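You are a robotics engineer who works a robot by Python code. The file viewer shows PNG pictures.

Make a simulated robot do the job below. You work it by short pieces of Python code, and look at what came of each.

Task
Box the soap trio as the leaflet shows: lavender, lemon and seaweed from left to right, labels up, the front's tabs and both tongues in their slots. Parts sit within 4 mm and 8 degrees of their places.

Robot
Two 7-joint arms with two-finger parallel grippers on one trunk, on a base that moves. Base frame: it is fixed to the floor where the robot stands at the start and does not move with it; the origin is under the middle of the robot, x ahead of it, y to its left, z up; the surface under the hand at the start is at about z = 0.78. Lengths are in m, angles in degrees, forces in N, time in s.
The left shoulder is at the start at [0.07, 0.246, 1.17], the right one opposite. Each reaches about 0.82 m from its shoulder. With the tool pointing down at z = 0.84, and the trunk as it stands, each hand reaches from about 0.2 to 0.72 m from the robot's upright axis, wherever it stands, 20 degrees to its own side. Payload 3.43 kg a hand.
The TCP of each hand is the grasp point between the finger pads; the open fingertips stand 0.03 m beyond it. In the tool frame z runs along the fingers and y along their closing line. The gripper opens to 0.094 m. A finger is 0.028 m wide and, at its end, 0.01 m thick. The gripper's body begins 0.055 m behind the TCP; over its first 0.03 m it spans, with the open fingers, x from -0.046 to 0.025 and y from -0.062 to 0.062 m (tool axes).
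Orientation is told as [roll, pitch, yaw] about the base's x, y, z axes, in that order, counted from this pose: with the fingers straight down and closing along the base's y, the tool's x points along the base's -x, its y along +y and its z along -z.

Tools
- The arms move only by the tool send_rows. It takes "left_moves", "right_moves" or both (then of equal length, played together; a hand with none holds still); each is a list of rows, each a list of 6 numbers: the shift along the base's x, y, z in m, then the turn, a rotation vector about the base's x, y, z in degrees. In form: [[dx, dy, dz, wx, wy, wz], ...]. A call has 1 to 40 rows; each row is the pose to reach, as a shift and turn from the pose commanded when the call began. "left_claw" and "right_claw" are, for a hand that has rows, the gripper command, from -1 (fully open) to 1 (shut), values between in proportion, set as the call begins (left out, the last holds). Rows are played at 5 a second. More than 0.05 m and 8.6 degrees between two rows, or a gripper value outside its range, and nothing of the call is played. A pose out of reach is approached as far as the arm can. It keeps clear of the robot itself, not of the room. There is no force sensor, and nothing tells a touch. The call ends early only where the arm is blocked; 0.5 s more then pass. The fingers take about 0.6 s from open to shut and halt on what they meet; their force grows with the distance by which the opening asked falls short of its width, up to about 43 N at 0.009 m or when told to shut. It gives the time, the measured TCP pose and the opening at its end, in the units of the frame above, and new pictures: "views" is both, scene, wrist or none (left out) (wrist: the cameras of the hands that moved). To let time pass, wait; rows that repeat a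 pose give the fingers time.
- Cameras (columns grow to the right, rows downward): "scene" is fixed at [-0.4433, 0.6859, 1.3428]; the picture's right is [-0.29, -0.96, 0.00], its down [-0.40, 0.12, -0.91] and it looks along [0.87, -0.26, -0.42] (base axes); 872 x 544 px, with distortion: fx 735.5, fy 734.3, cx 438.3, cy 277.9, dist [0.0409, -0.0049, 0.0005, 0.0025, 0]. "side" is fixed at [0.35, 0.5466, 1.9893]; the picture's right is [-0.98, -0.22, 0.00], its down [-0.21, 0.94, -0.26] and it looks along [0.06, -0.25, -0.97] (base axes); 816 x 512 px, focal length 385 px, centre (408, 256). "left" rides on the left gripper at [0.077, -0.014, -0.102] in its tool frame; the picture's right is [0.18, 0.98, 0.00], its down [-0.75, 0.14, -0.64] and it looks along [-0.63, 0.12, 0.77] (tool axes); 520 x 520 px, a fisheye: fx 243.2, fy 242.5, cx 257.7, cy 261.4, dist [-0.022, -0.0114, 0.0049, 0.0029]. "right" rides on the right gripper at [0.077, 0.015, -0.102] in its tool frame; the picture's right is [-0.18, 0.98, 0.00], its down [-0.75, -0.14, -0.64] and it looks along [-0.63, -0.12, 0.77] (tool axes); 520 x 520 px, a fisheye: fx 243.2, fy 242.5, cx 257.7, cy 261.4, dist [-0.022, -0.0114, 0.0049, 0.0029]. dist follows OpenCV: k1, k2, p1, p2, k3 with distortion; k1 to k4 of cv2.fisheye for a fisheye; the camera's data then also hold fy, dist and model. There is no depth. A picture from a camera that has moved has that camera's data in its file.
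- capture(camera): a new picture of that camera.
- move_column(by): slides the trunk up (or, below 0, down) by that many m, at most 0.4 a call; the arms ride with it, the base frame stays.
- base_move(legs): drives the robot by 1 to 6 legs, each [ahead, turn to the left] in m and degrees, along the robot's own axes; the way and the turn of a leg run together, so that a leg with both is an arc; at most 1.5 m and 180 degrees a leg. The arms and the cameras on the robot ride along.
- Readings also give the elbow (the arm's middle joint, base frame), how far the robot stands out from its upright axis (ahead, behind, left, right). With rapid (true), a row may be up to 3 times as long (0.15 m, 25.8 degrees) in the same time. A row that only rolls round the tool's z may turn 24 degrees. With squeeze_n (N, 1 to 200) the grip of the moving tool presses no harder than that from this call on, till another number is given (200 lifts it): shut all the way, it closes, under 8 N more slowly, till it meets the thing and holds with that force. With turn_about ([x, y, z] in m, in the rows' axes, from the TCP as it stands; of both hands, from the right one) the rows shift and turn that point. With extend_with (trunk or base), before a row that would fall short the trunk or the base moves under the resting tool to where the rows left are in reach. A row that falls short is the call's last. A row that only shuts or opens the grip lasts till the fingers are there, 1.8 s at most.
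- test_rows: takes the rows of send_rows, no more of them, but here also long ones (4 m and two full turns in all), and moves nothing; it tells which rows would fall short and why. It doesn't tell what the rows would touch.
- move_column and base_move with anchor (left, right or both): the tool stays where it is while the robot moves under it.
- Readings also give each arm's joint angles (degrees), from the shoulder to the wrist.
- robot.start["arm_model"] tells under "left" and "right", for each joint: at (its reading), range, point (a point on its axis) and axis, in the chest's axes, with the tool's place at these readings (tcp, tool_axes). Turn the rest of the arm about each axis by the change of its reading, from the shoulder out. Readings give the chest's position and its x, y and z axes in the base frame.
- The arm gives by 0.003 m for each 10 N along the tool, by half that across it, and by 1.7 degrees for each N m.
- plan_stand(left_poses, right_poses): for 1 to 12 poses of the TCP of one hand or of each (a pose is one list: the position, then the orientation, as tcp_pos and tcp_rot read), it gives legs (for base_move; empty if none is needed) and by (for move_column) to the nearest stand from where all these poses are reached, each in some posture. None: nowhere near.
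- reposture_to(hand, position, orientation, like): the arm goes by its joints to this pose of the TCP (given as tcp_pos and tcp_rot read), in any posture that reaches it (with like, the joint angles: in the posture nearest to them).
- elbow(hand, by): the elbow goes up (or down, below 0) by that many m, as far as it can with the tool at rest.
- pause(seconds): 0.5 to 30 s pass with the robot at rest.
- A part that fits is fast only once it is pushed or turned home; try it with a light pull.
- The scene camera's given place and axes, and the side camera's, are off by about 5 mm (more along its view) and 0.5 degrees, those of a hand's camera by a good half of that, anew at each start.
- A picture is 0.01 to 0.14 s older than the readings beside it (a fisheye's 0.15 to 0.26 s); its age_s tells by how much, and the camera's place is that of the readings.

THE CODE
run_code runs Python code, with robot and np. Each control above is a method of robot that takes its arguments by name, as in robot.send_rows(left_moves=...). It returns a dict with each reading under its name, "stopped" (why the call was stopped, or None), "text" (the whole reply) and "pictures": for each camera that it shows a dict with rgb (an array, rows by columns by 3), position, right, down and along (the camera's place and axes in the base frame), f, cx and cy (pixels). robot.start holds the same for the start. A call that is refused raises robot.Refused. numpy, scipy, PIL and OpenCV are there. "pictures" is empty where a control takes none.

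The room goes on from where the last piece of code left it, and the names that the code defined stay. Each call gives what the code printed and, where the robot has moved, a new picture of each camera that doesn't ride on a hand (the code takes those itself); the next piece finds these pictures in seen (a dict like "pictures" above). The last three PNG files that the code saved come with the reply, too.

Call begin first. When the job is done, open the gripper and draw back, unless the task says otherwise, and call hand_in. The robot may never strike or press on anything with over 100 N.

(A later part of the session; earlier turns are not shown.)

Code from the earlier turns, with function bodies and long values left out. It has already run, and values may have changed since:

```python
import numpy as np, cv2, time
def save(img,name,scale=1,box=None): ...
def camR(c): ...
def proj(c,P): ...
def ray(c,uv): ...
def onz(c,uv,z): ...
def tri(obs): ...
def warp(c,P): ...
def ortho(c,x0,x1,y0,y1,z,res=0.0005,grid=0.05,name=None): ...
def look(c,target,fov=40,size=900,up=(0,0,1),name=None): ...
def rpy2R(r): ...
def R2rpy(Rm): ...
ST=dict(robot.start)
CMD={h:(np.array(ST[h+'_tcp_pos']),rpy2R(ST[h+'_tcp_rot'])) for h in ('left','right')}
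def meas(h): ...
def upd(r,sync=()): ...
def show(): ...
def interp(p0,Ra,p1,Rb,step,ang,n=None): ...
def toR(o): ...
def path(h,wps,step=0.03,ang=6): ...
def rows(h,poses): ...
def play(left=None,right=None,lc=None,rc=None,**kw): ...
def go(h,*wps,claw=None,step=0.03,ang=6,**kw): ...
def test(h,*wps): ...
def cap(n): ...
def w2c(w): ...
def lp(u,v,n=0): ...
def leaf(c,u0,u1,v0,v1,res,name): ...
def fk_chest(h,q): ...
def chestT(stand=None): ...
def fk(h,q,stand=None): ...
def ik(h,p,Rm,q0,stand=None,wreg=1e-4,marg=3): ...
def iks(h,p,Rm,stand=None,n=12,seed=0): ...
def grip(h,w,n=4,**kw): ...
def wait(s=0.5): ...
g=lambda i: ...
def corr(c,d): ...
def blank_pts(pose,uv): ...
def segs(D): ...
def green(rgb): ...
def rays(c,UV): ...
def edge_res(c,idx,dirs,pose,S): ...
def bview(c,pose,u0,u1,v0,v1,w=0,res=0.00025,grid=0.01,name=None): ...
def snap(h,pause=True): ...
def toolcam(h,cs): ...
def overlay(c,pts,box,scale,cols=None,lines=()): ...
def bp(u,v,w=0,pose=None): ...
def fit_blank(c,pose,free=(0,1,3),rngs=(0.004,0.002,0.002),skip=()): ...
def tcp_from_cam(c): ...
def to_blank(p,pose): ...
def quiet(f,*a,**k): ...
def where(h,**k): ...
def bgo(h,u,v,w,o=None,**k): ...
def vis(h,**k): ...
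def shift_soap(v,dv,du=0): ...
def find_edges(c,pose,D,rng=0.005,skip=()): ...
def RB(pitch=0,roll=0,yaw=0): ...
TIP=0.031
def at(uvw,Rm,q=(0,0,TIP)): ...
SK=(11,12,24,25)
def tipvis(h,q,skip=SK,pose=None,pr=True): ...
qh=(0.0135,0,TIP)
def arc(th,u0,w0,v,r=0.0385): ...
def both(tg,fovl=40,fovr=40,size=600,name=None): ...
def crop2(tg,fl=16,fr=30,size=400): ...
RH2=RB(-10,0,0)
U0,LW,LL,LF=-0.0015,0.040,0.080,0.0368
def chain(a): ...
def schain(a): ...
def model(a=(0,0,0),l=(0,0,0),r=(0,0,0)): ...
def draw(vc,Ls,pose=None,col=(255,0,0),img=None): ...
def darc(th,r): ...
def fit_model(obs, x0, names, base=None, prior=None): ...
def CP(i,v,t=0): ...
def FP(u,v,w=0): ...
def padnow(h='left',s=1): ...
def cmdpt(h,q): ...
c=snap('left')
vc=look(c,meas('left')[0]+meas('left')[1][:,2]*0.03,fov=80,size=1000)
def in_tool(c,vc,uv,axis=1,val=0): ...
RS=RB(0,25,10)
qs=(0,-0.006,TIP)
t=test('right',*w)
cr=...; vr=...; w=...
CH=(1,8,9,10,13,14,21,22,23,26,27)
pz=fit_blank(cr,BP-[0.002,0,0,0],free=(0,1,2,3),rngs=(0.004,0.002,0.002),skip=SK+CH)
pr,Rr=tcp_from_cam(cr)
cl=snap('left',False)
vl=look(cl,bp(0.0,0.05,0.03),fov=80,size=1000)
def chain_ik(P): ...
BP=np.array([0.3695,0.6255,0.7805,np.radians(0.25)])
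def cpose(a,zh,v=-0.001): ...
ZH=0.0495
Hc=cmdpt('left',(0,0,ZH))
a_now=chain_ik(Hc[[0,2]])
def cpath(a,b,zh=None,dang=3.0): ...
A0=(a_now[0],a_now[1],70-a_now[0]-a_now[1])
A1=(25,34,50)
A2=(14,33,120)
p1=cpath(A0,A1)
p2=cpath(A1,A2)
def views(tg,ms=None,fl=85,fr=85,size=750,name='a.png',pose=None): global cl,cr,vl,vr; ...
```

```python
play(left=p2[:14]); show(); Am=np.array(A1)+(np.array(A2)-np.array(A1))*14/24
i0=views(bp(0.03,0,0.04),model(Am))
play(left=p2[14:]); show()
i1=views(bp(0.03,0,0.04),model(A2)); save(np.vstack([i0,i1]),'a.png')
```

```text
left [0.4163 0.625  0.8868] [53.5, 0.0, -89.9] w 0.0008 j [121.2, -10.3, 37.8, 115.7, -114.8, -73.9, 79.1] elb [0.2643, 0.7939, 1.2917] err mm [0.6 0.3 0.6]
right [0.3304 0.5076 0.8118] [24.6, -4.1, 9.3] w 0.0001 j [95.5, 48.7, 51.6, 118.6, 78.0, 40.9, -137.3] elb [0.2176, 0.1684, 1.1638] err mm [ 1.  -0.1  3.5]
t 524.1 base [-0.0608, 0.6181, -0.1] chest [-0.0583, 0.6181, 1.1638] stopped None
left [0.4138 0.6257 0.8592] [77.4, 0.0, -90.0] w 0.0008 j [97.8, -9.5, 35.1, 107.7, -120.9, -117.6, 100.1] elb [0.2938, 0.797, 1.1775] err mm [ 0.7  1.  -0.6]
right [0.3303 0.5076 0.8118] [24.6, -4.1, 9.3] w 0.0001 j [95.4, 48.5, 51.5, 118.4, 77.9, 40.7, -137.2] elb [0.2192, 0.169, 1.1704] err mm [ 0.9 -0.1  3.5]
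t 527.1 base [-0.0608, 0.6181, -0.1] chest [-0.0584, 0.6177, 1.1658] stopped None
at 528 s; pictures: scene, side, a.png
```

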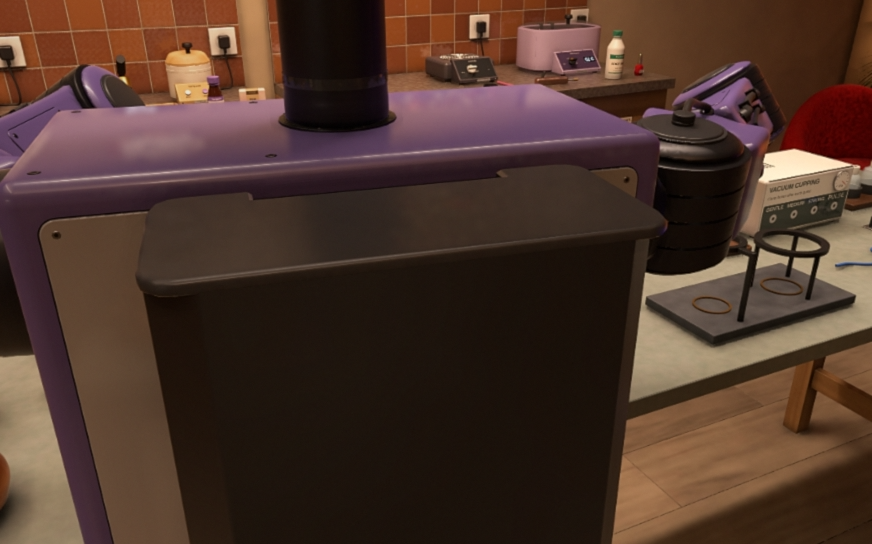

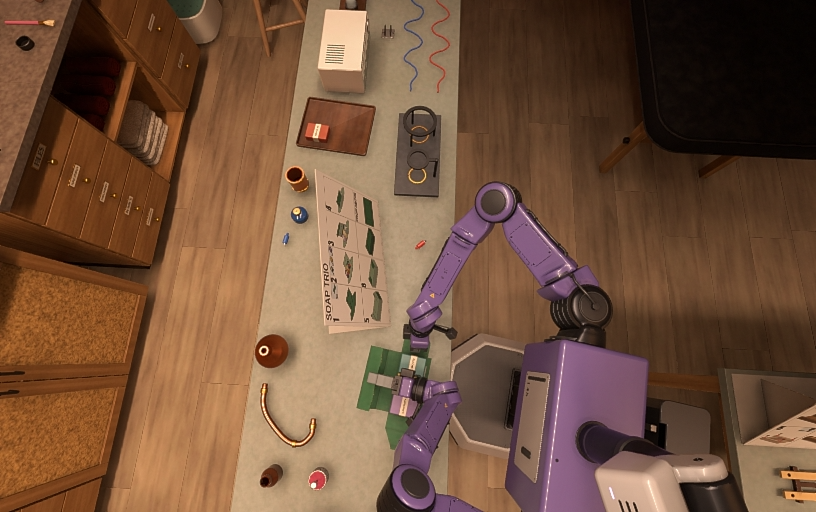

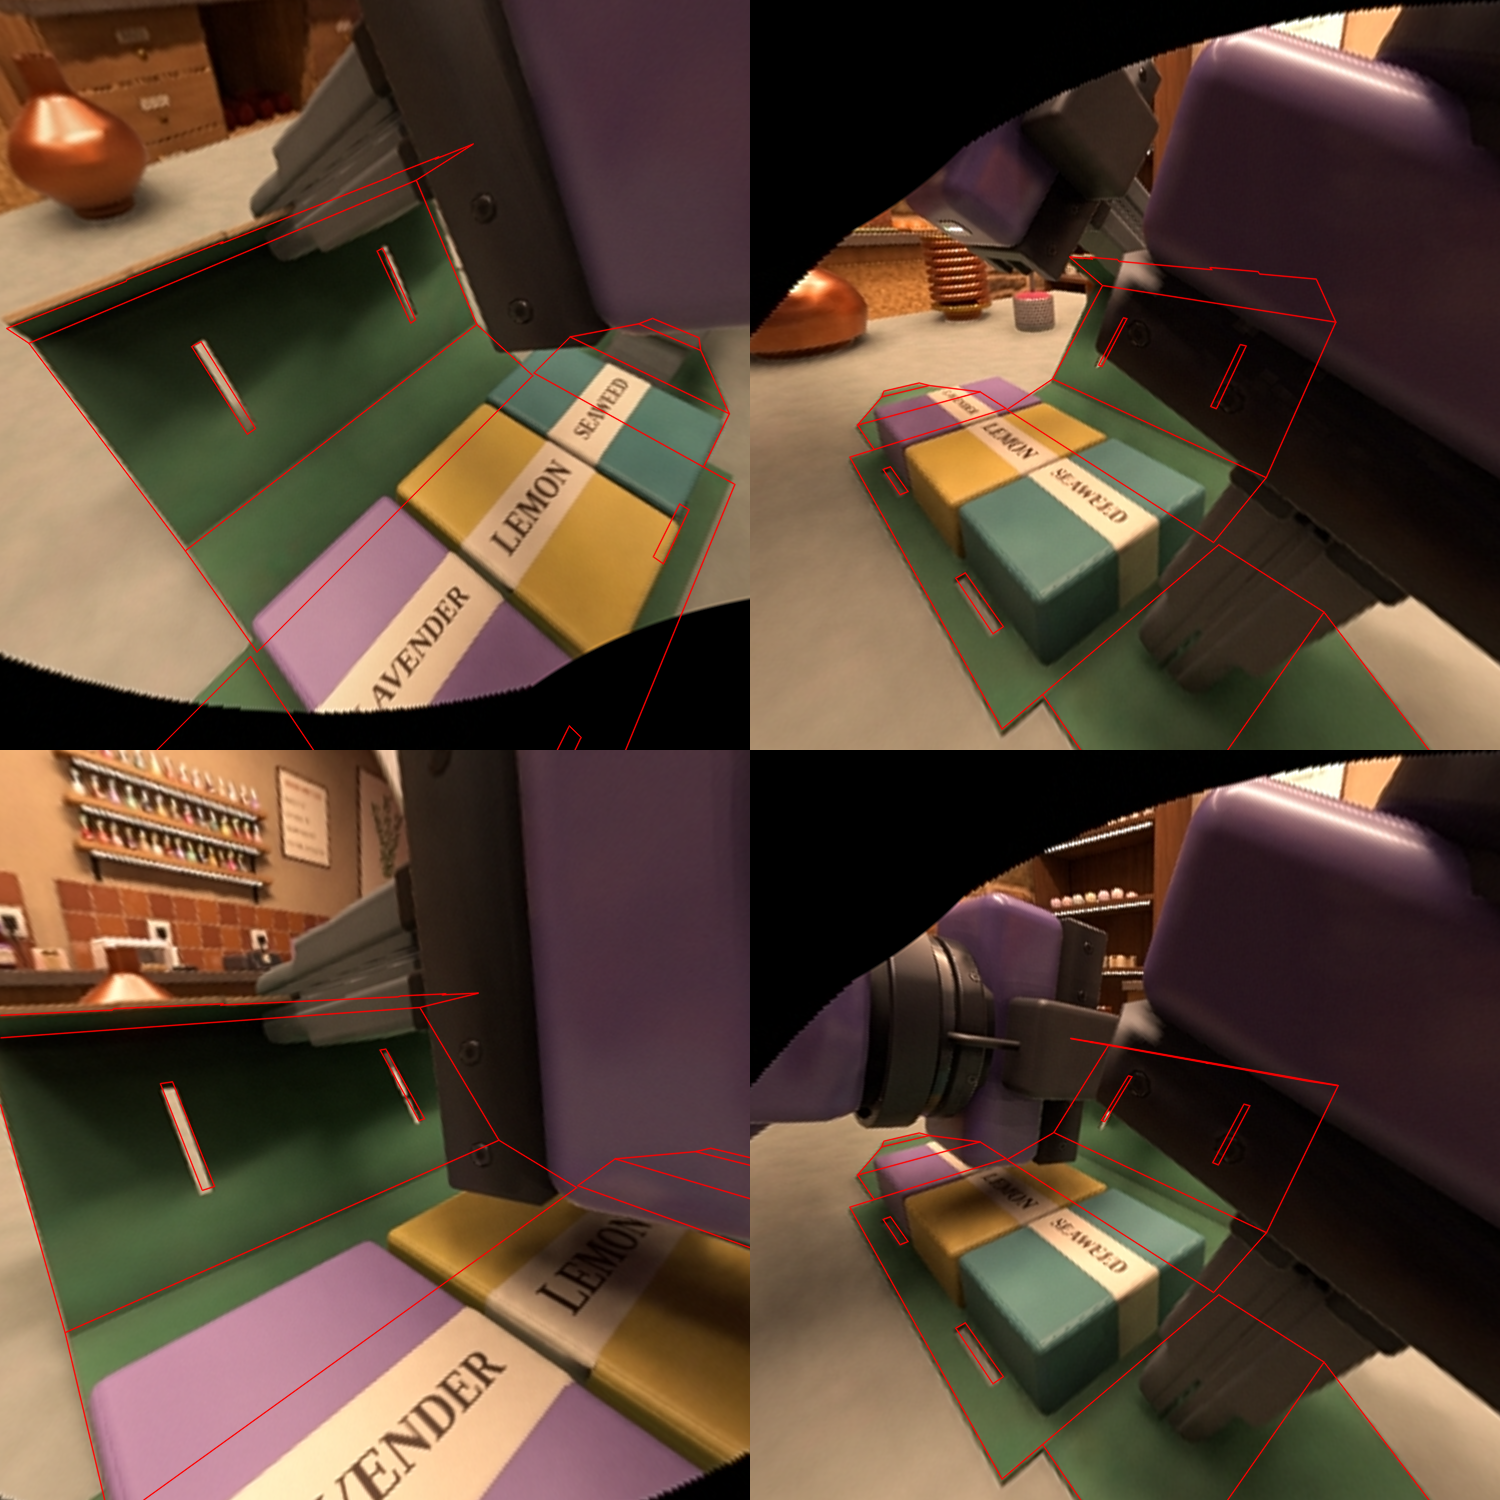

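```python
wait(2)
A3=(8,22,92)
play(left=cpath(A2,A3))
grip('left',0.05,n=5,squeeze_n=25)
go('left',(CMD['left'][0]-CMD['left'][1][:,2]*0.035,None),step=0.01); wait(1)
_=views(bp(0.07,0.02,0.02),model((2,3,88)),size=900)
```

```text
at 538 s; pictures: scene, side, a.png
```

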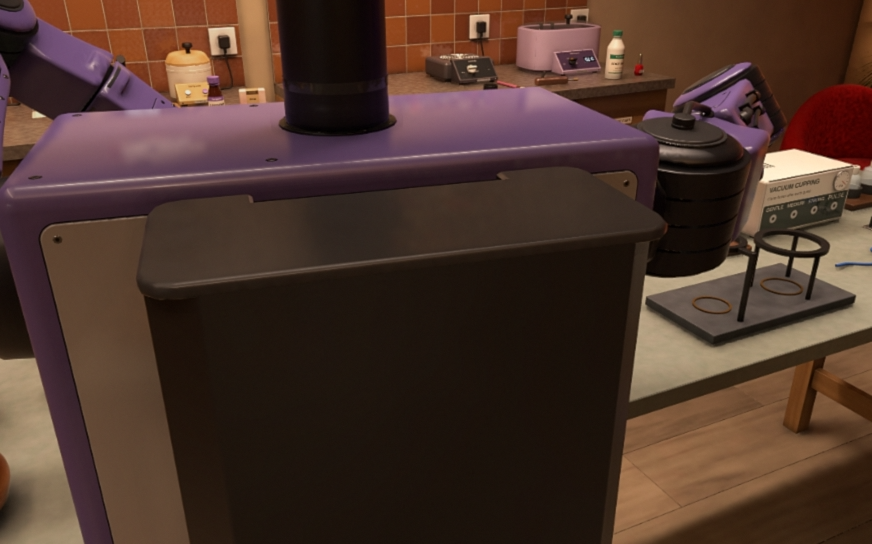

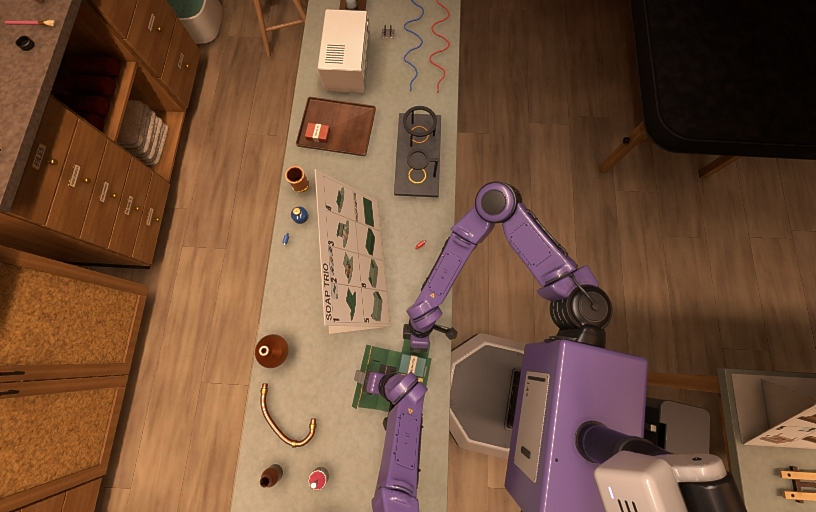

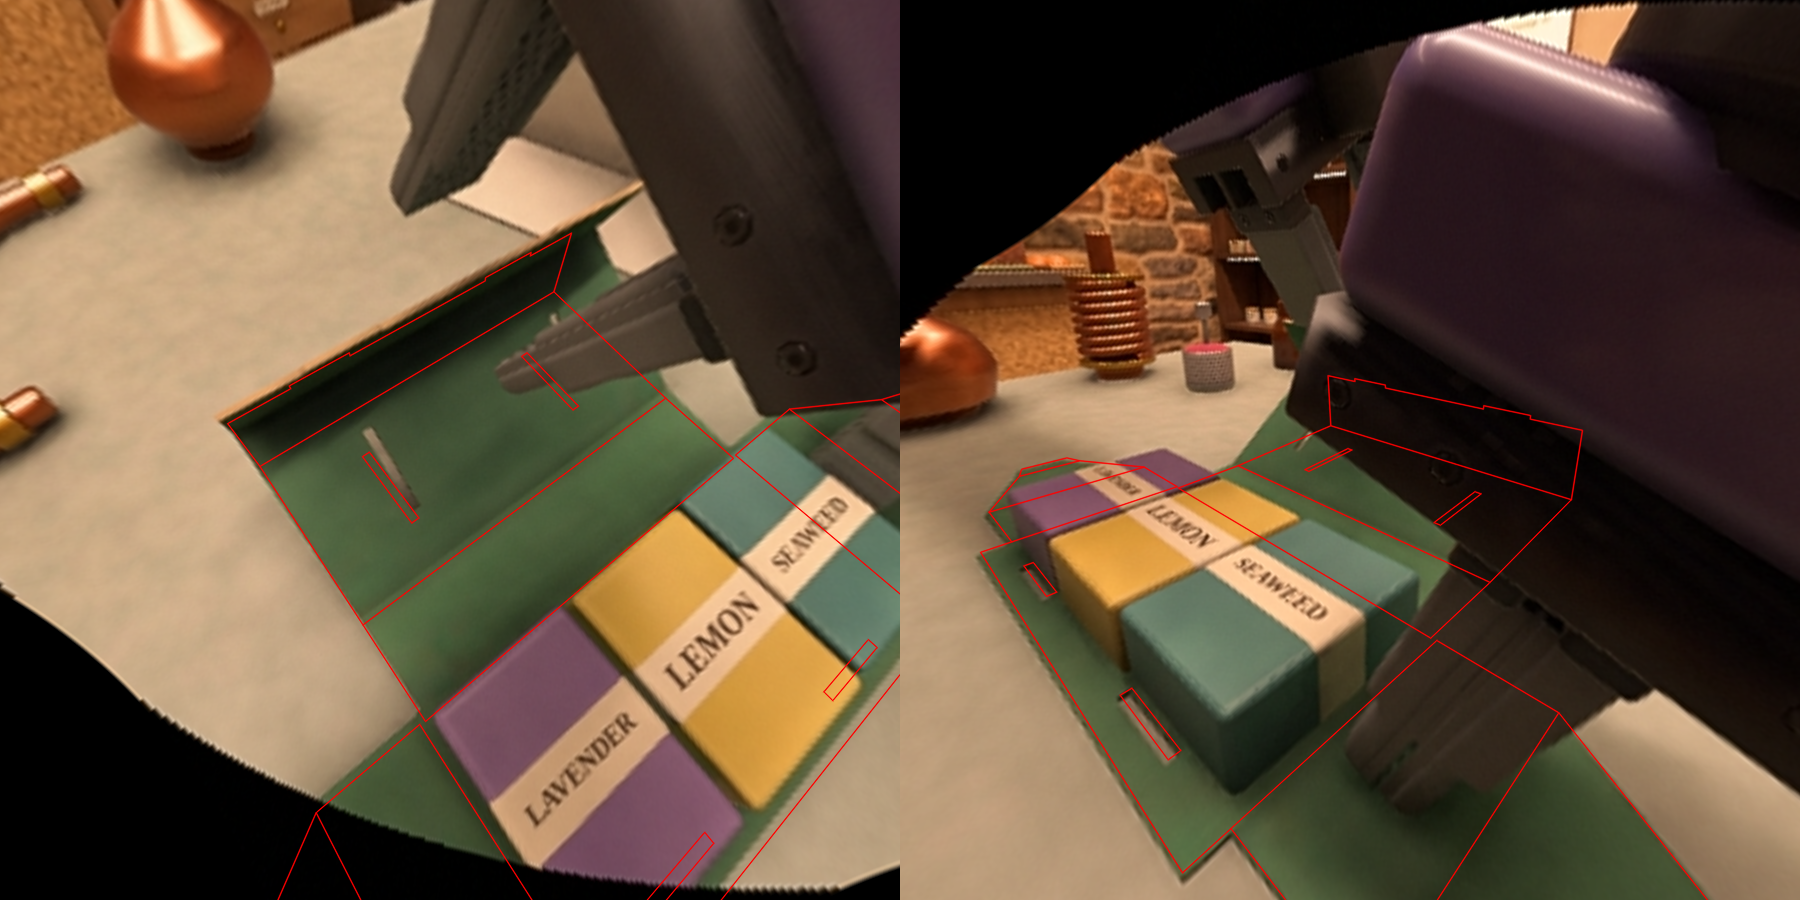

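```python
x=fit_model([(vl,(222,422),CP(3,.0854)),(vl,(642,187),CP(3,-.0854)),(vl,(597,228),CP(2,-.0854)),(vl,(369,430),CP(1,.046,.0585)),(vl,(416,505),CP(1,.046,.0215)),(vl,(555,315),CP(1,-.046,.0585)),(vl,(420,713),FP(-.001,.0854)),(vl,(729,445),FP(-.001,-.0854)),(vr,(1307-900,433),CP(1,.046,.0585-.022))][:-1],[8,20,90,0,0,0,0],['a0','a1','a2','dx','dy','dz','da'])
print(chain(x[:3])*1000)
save(np.hstack([draw(v,model(x[:3]),BP+[x[3]/1000,x[4]/1000,x[5]/1000,np.radians(x[6])]) for v in (vl,vr)]),'a.png')
```

```text
{'a0': np.float64(2.2), 'a1': np.float64(34.3), 'a2': np.float64(84.2), 'dx': np.float64(2.9), 'dy': np.float64(-1.3), 'dz': np.float64(2.1), 'da': np.float64(0.2)} res [ 0.4 -1.   7.3 -2.9 -5.4  4.  -1.9 -2.3  1.1  4.  -7.   1.1  2.6 -2.7
  1.4  3.2]
[[ -1.5          0.        ]
 [ 38.47174427   1.50321652]
 [102.82485205  49.02876248]
 [ 84.08967869  80.70262046]]
at 538 s; pictures: a.png
```

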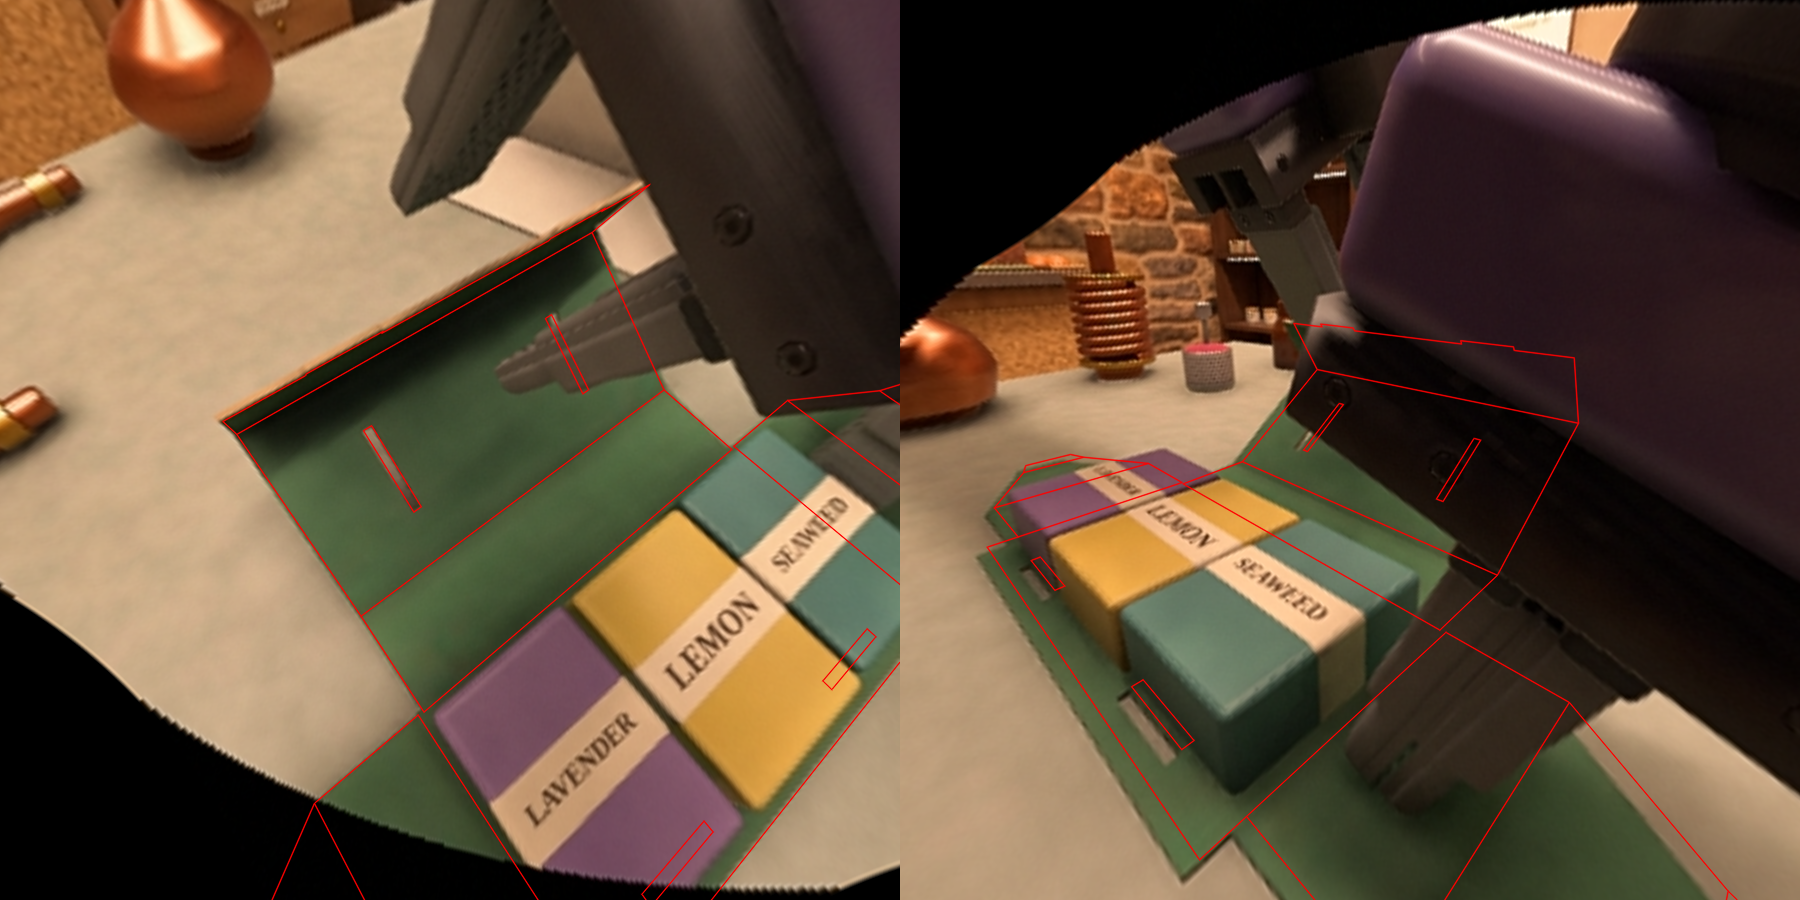

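```python
w=[(CMD['left'][0]+[0,0.02,0.04],None),at((0.05,0.13,0.07),RB(0,-25,-90))]
t=test('left',*w); print(t)
if 'every' in t:
    go('left',*w); cl=snap('left'); vl=look(cl,bp(0.04,0.085,0.03),fov=70,size=1100); save(draw(vl,model(x[:3])),'a.png'); show()
```

```text
every row is in reach
left [0.419  0.7674 0.8761] [0.3, -25.2, -90.0] w 0.0495 j [105.8, 49.8, 52.0, 106.7, -52.3, -51.0, -36.4] elb [0.2154, 1.0697, 1.2019] err mm [ 0.1 -1.4 -2.5]
right [0.3303 0.5077 0.8118] [24.6, -4.3, 9.4] w 0.0001 j [95.6, 48.7, 51.6, 118.6, 78.0, 40.9, -137.3] elb [0.2197, 0.1666, 1.1639] err mm [0.9 0.  3.5]
t 540.4 base [-0.0609, 0.6181, -0.1] chest [-0.0586, 0.6167, 1.1636] stopped None
at 540 s; pictures: scene, side, a.png
```

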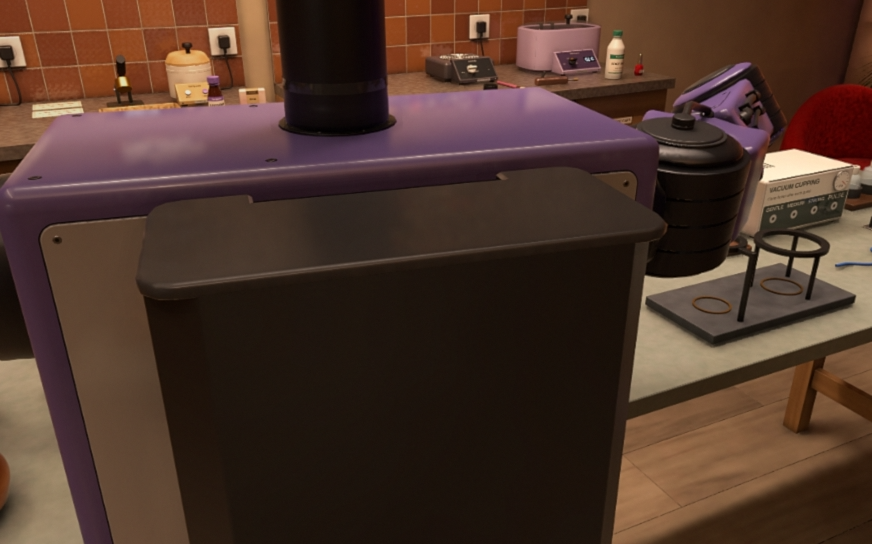

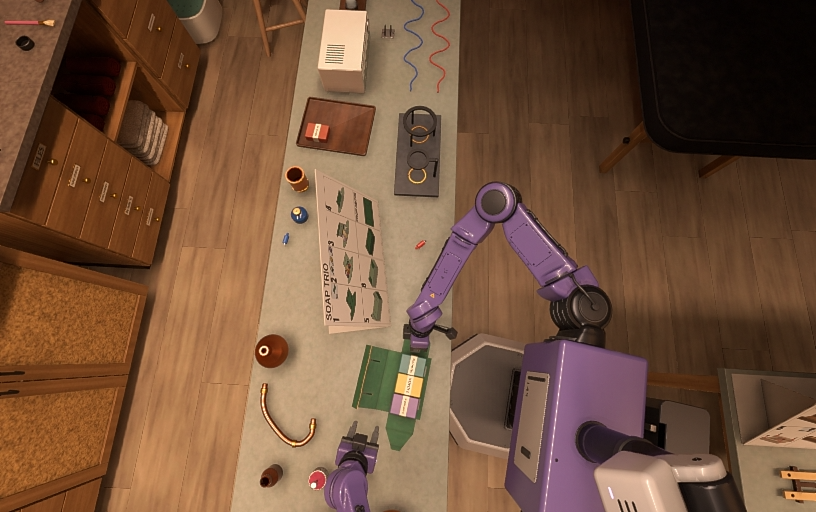

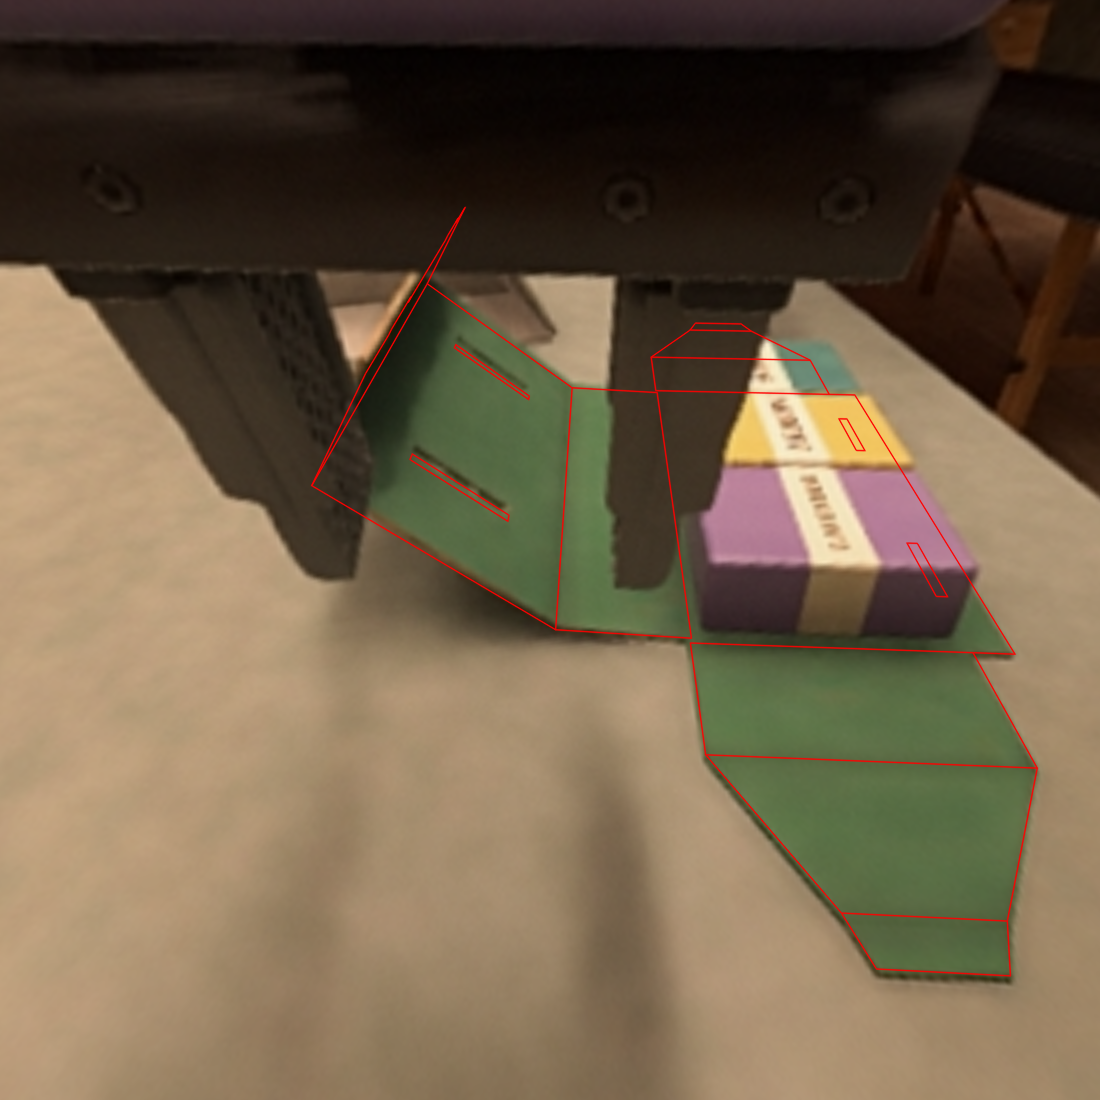

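```python
A4=(2.5,35.5,84)
pg=cpose(A4,ZH); pre=(pg[0]-pg[1][:,2]*0.045,pg[1])
w=[(CMD['left'][0]+[0,-0.02,0.06],None),(pre[0]+[0,0,0.02],pre[1]),pre]
t=test('left',*w,pg); print(t)
if 'every' in t:
    go('left',*w,claw=w2c(0.04)); go('left',pg,step=0.008); cl=snap('left'); vl=look(cl,bp(0.08,0.03,0.06),fov=80,size=1000); save(draw(vl,model(A4)),'a.png'); show()
    A5=(50,32,84); A6=(86,28,80)
    print(robot.test_rows(left_moves=rows('left',(cpath(A4,A5)+cpath(A5,A6))))['text'])
```

```text
every row is in reach
left [0.4449 0.6247 0.872 ] [32.1, -0.2, -89.7] w 0.0403 j [115.9, 2.3, 43.3, 104.9, -98.3, -55.6, 39.5] elb [0.2819, 0.8542, 1.271] err mm [ 0.1 -0.1 -1.5]
right [0.3303 0.5077 0.8118] [24.7, -4.1, 9.2] w 0.0001 j [95.6, 48.7, 51.6, 118.6, 78.0, 40.9, -137.3] elb [0.2197, 0.1666, 1.1639] err mm [0.9 0.  3.5]
t 545.3 base [-0.0609, 0.6181, -0.1] chest [-0.0586, 0.6166, 1.1636] stopped None
every row is in reach
at 545 s; pictures: scene, side, a.png
```

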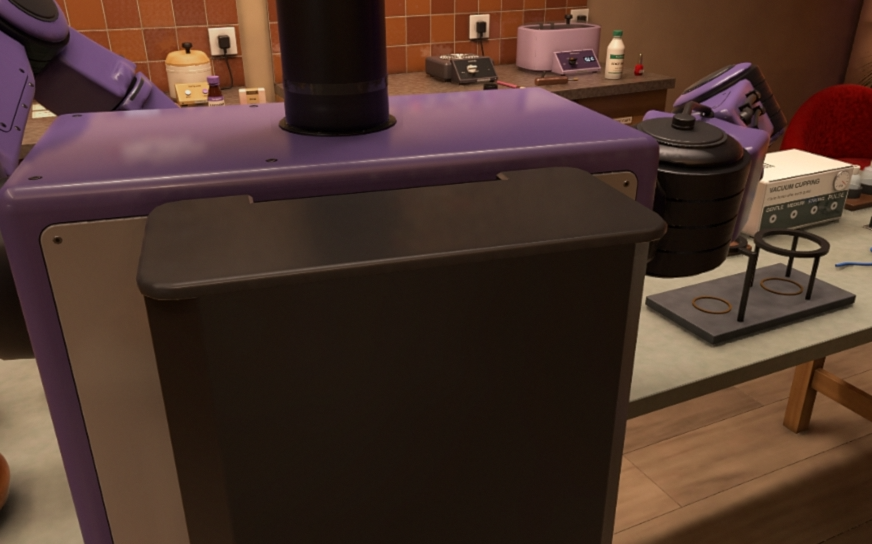

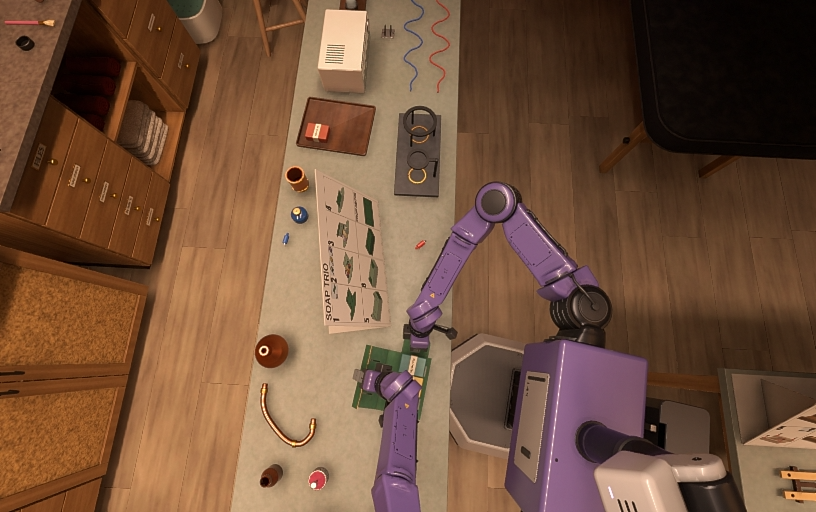

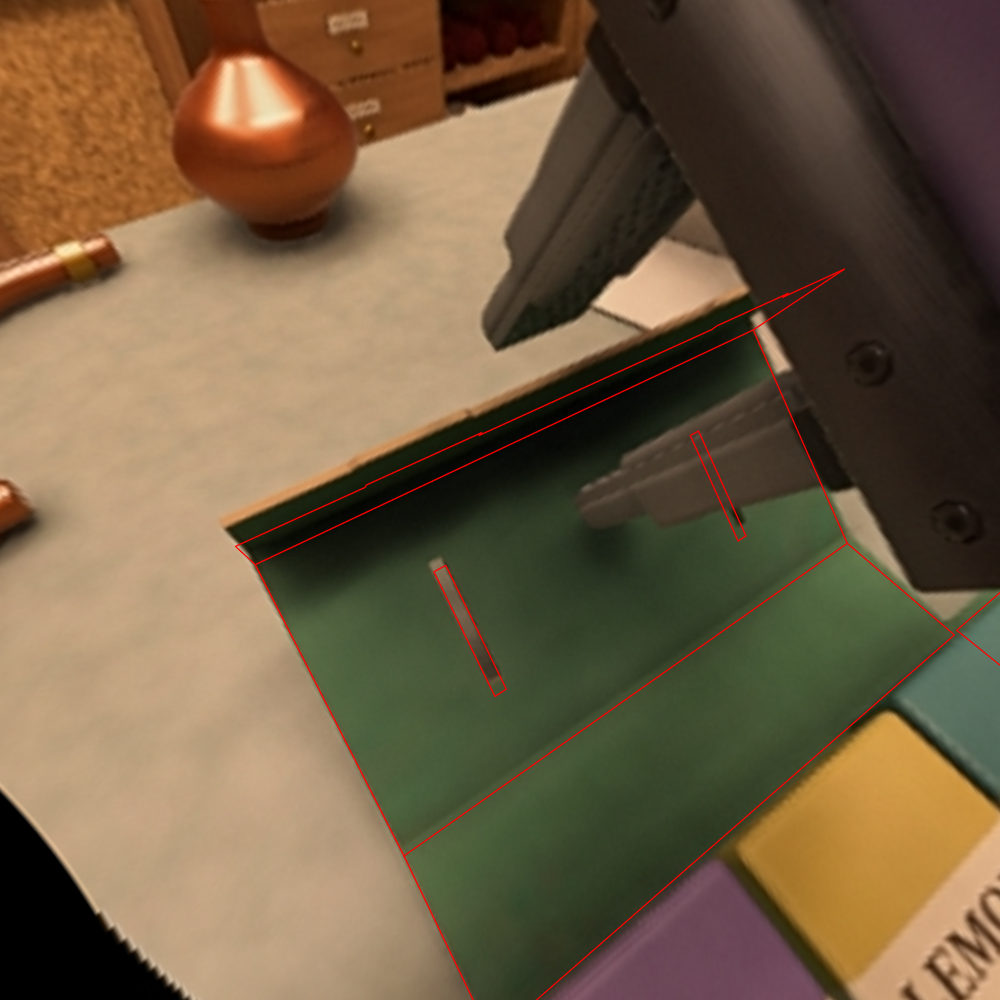

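```python
BP=np.array([0.3715,0.6252,0.781,np.radians(0.25)])
go('left',cpose(A4,ZH)); grip('left',0,n=8,squeeze_n=6); grip('left',0,n=2,squeeze_n=25); print(ST['left_width'])
play(left=cpath(A4,A5)); show()
_=views(bp(0.0,0.02,0.05),model(A5),size=900,fl=100)
```

```text
0.0009
left [0.3591 0.6245 0.901 ] [76.1, 0.1, -89.4] w 0.0009 j [107.1, -13.4, 39.8, 120.5, -105.0, -126.4, 109.8] elb [0.2861, 0.779, 1.226] err mm [ 0.3  0.4 -1.8]
right [0.3305 0.5079 0.8117] [24.7, -4.1, 9.1] w 0.0001 j [95.3, 48.6, 51.6, 118.4, 77.9, 40.6, -137.2] elb [0.2219, 0.1685, 1.164] err mm [1.1 0.2 3.4]
t 554.6 base [-0.0608, 0.6181, -0.1] chest [-0.0593, 0.6186, 1.1654] stopped None
at 555 s; pictures: scene, side, a.png
```

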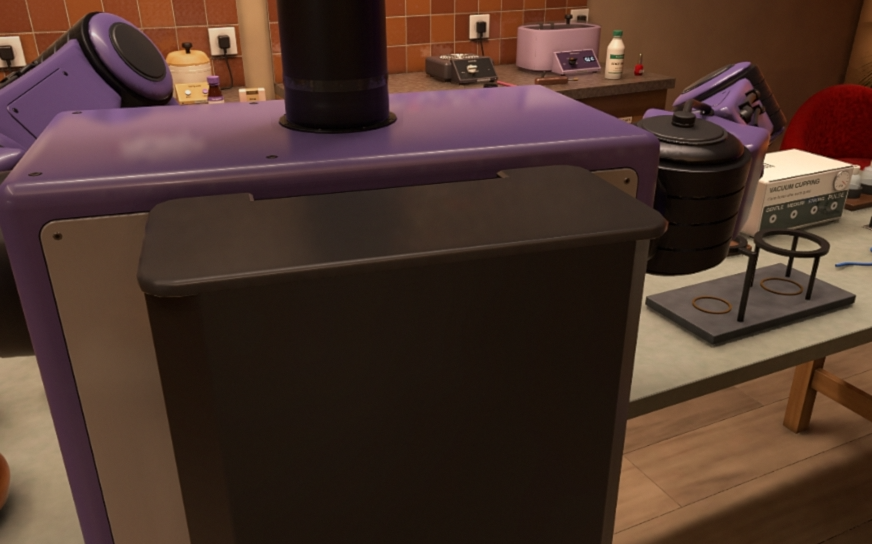

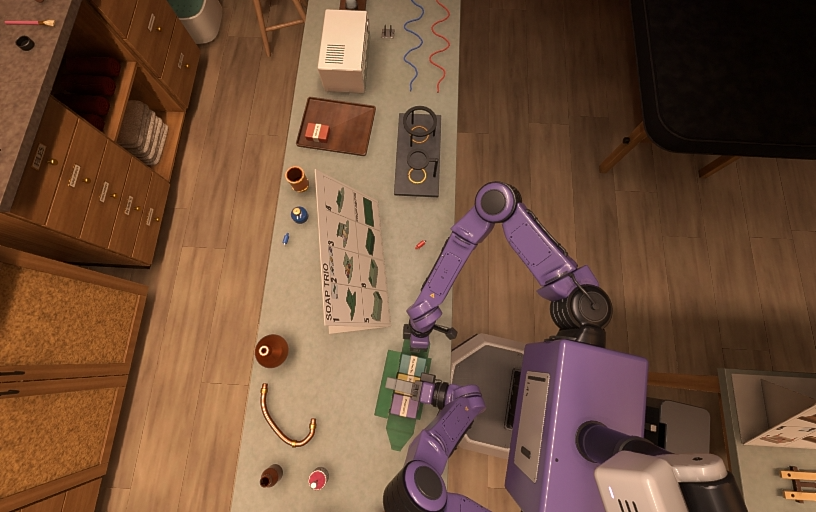

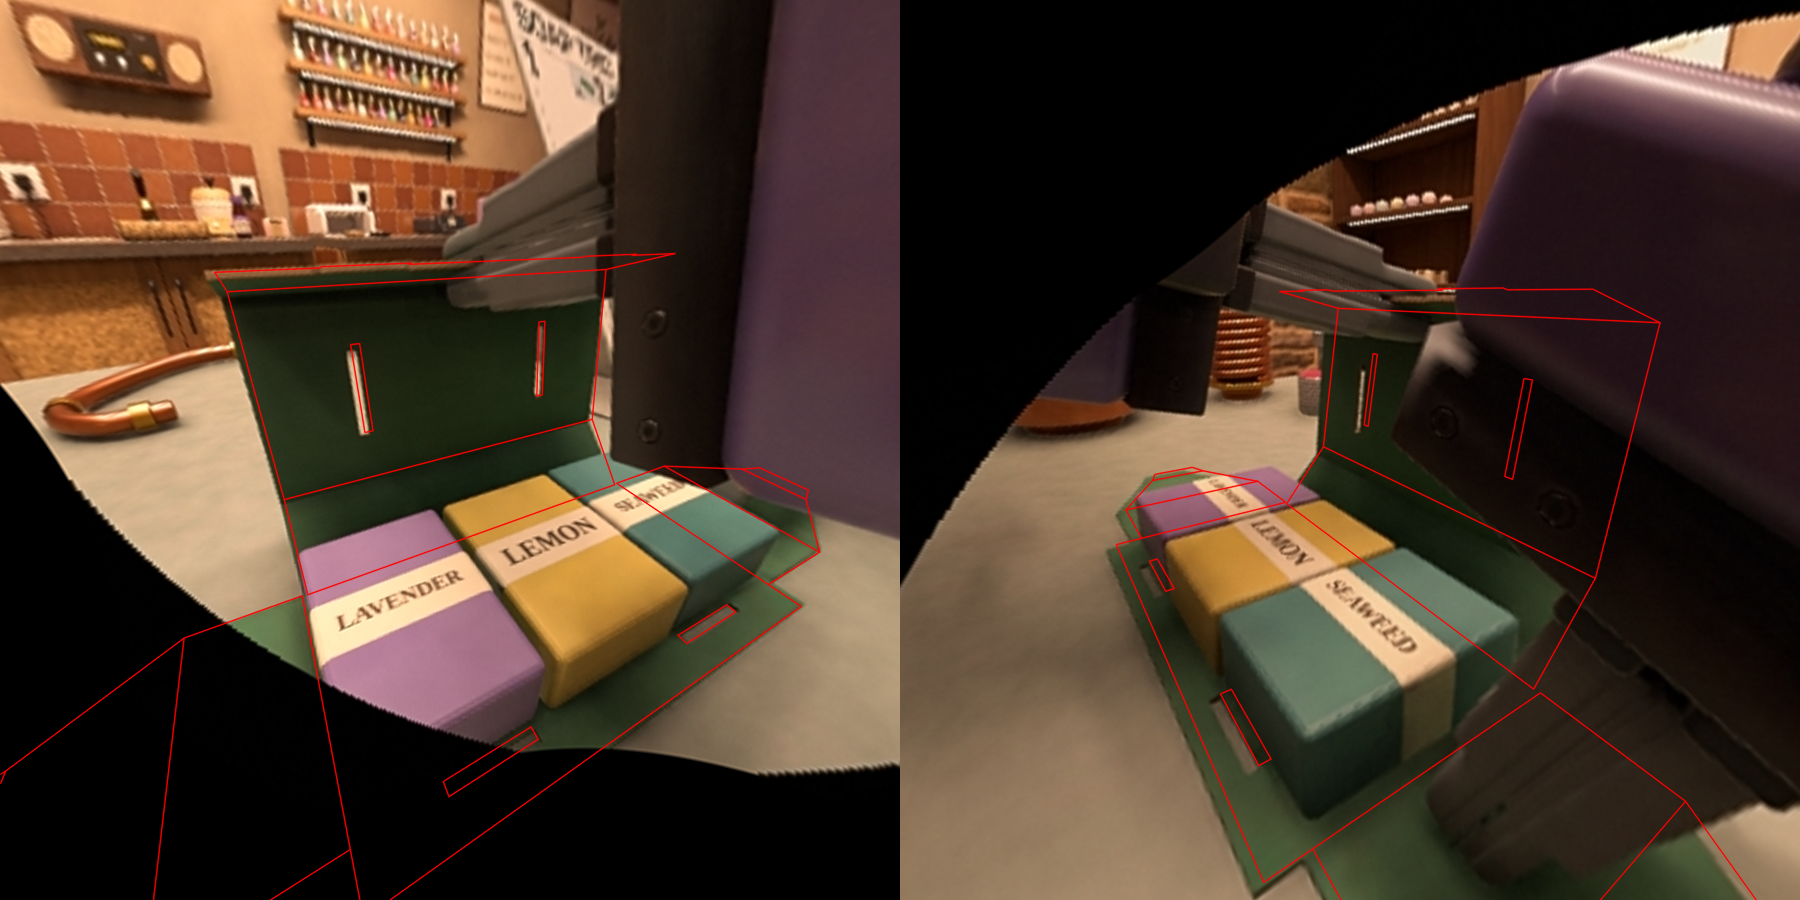

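```python
Am=(70,30,82)
play(left=cpath(A5,Am)); i0=views(bp(-0.02,0.02,0.05),model(Am),size=750,fl=100); show()
play(left=cpath(Am,A6,dang=2)); i1=views(bp(-0.02,0.02,0.05),model(A6),size=750,fl=100); show()
save(np.vstack([i0,i1]),'a.png')
```

```text
left [0.3209 0.6244 0.8949] [91.7, 0.0, -89.6] w 0.0009 j [63.2, 12.7, 56.0, 115.5, -139.4, -164.8, 96.4] elb [0.2618, 0.906, 1.0154] err mm [ 0.6  0.4 -0.7]
right [0.3305 0.5081 0.8117] [24.8, -4.2, 9.3] w 0.0001 j [95.5, 48.6, 51.6, 118.5, 78.0, 40.7, -137.3] elb [0.2173, 0.169, 1.165] err mm [1.1 0.4 3.4]
t 558.1 base [-0.0609, 0.6181, -0.1] chest [-0.0584, 0.6175, 1.1639] stopped None
left [0.2939 0.6245 0.8818] [103.0, 0.0, -89.7] w 0.0009 j [51.0, 14.1, 57.6, 108.0, -162.1, -165.0, 90.2] elb [0.2235, 0.908, 0.9684] err mm [ 1.7  0.6 -0.2]
right [0.3305 0.5081 0.8117] [24.9, -4.2, 9.2] w 0.0001 j [95.5, 48.6, 51.6, 118.6, 78.0, 40.7, -137.2] elb [0.2202, 0.1675, 1.1631] err mm [1.1 0.4 3.4]
t 560.6 base [-0.0609, 0.6181, -0.1] chest [-0.0582, 0.6172, 1.1639] stopped None
at 561 s; pictures: scene, side, a.png
```

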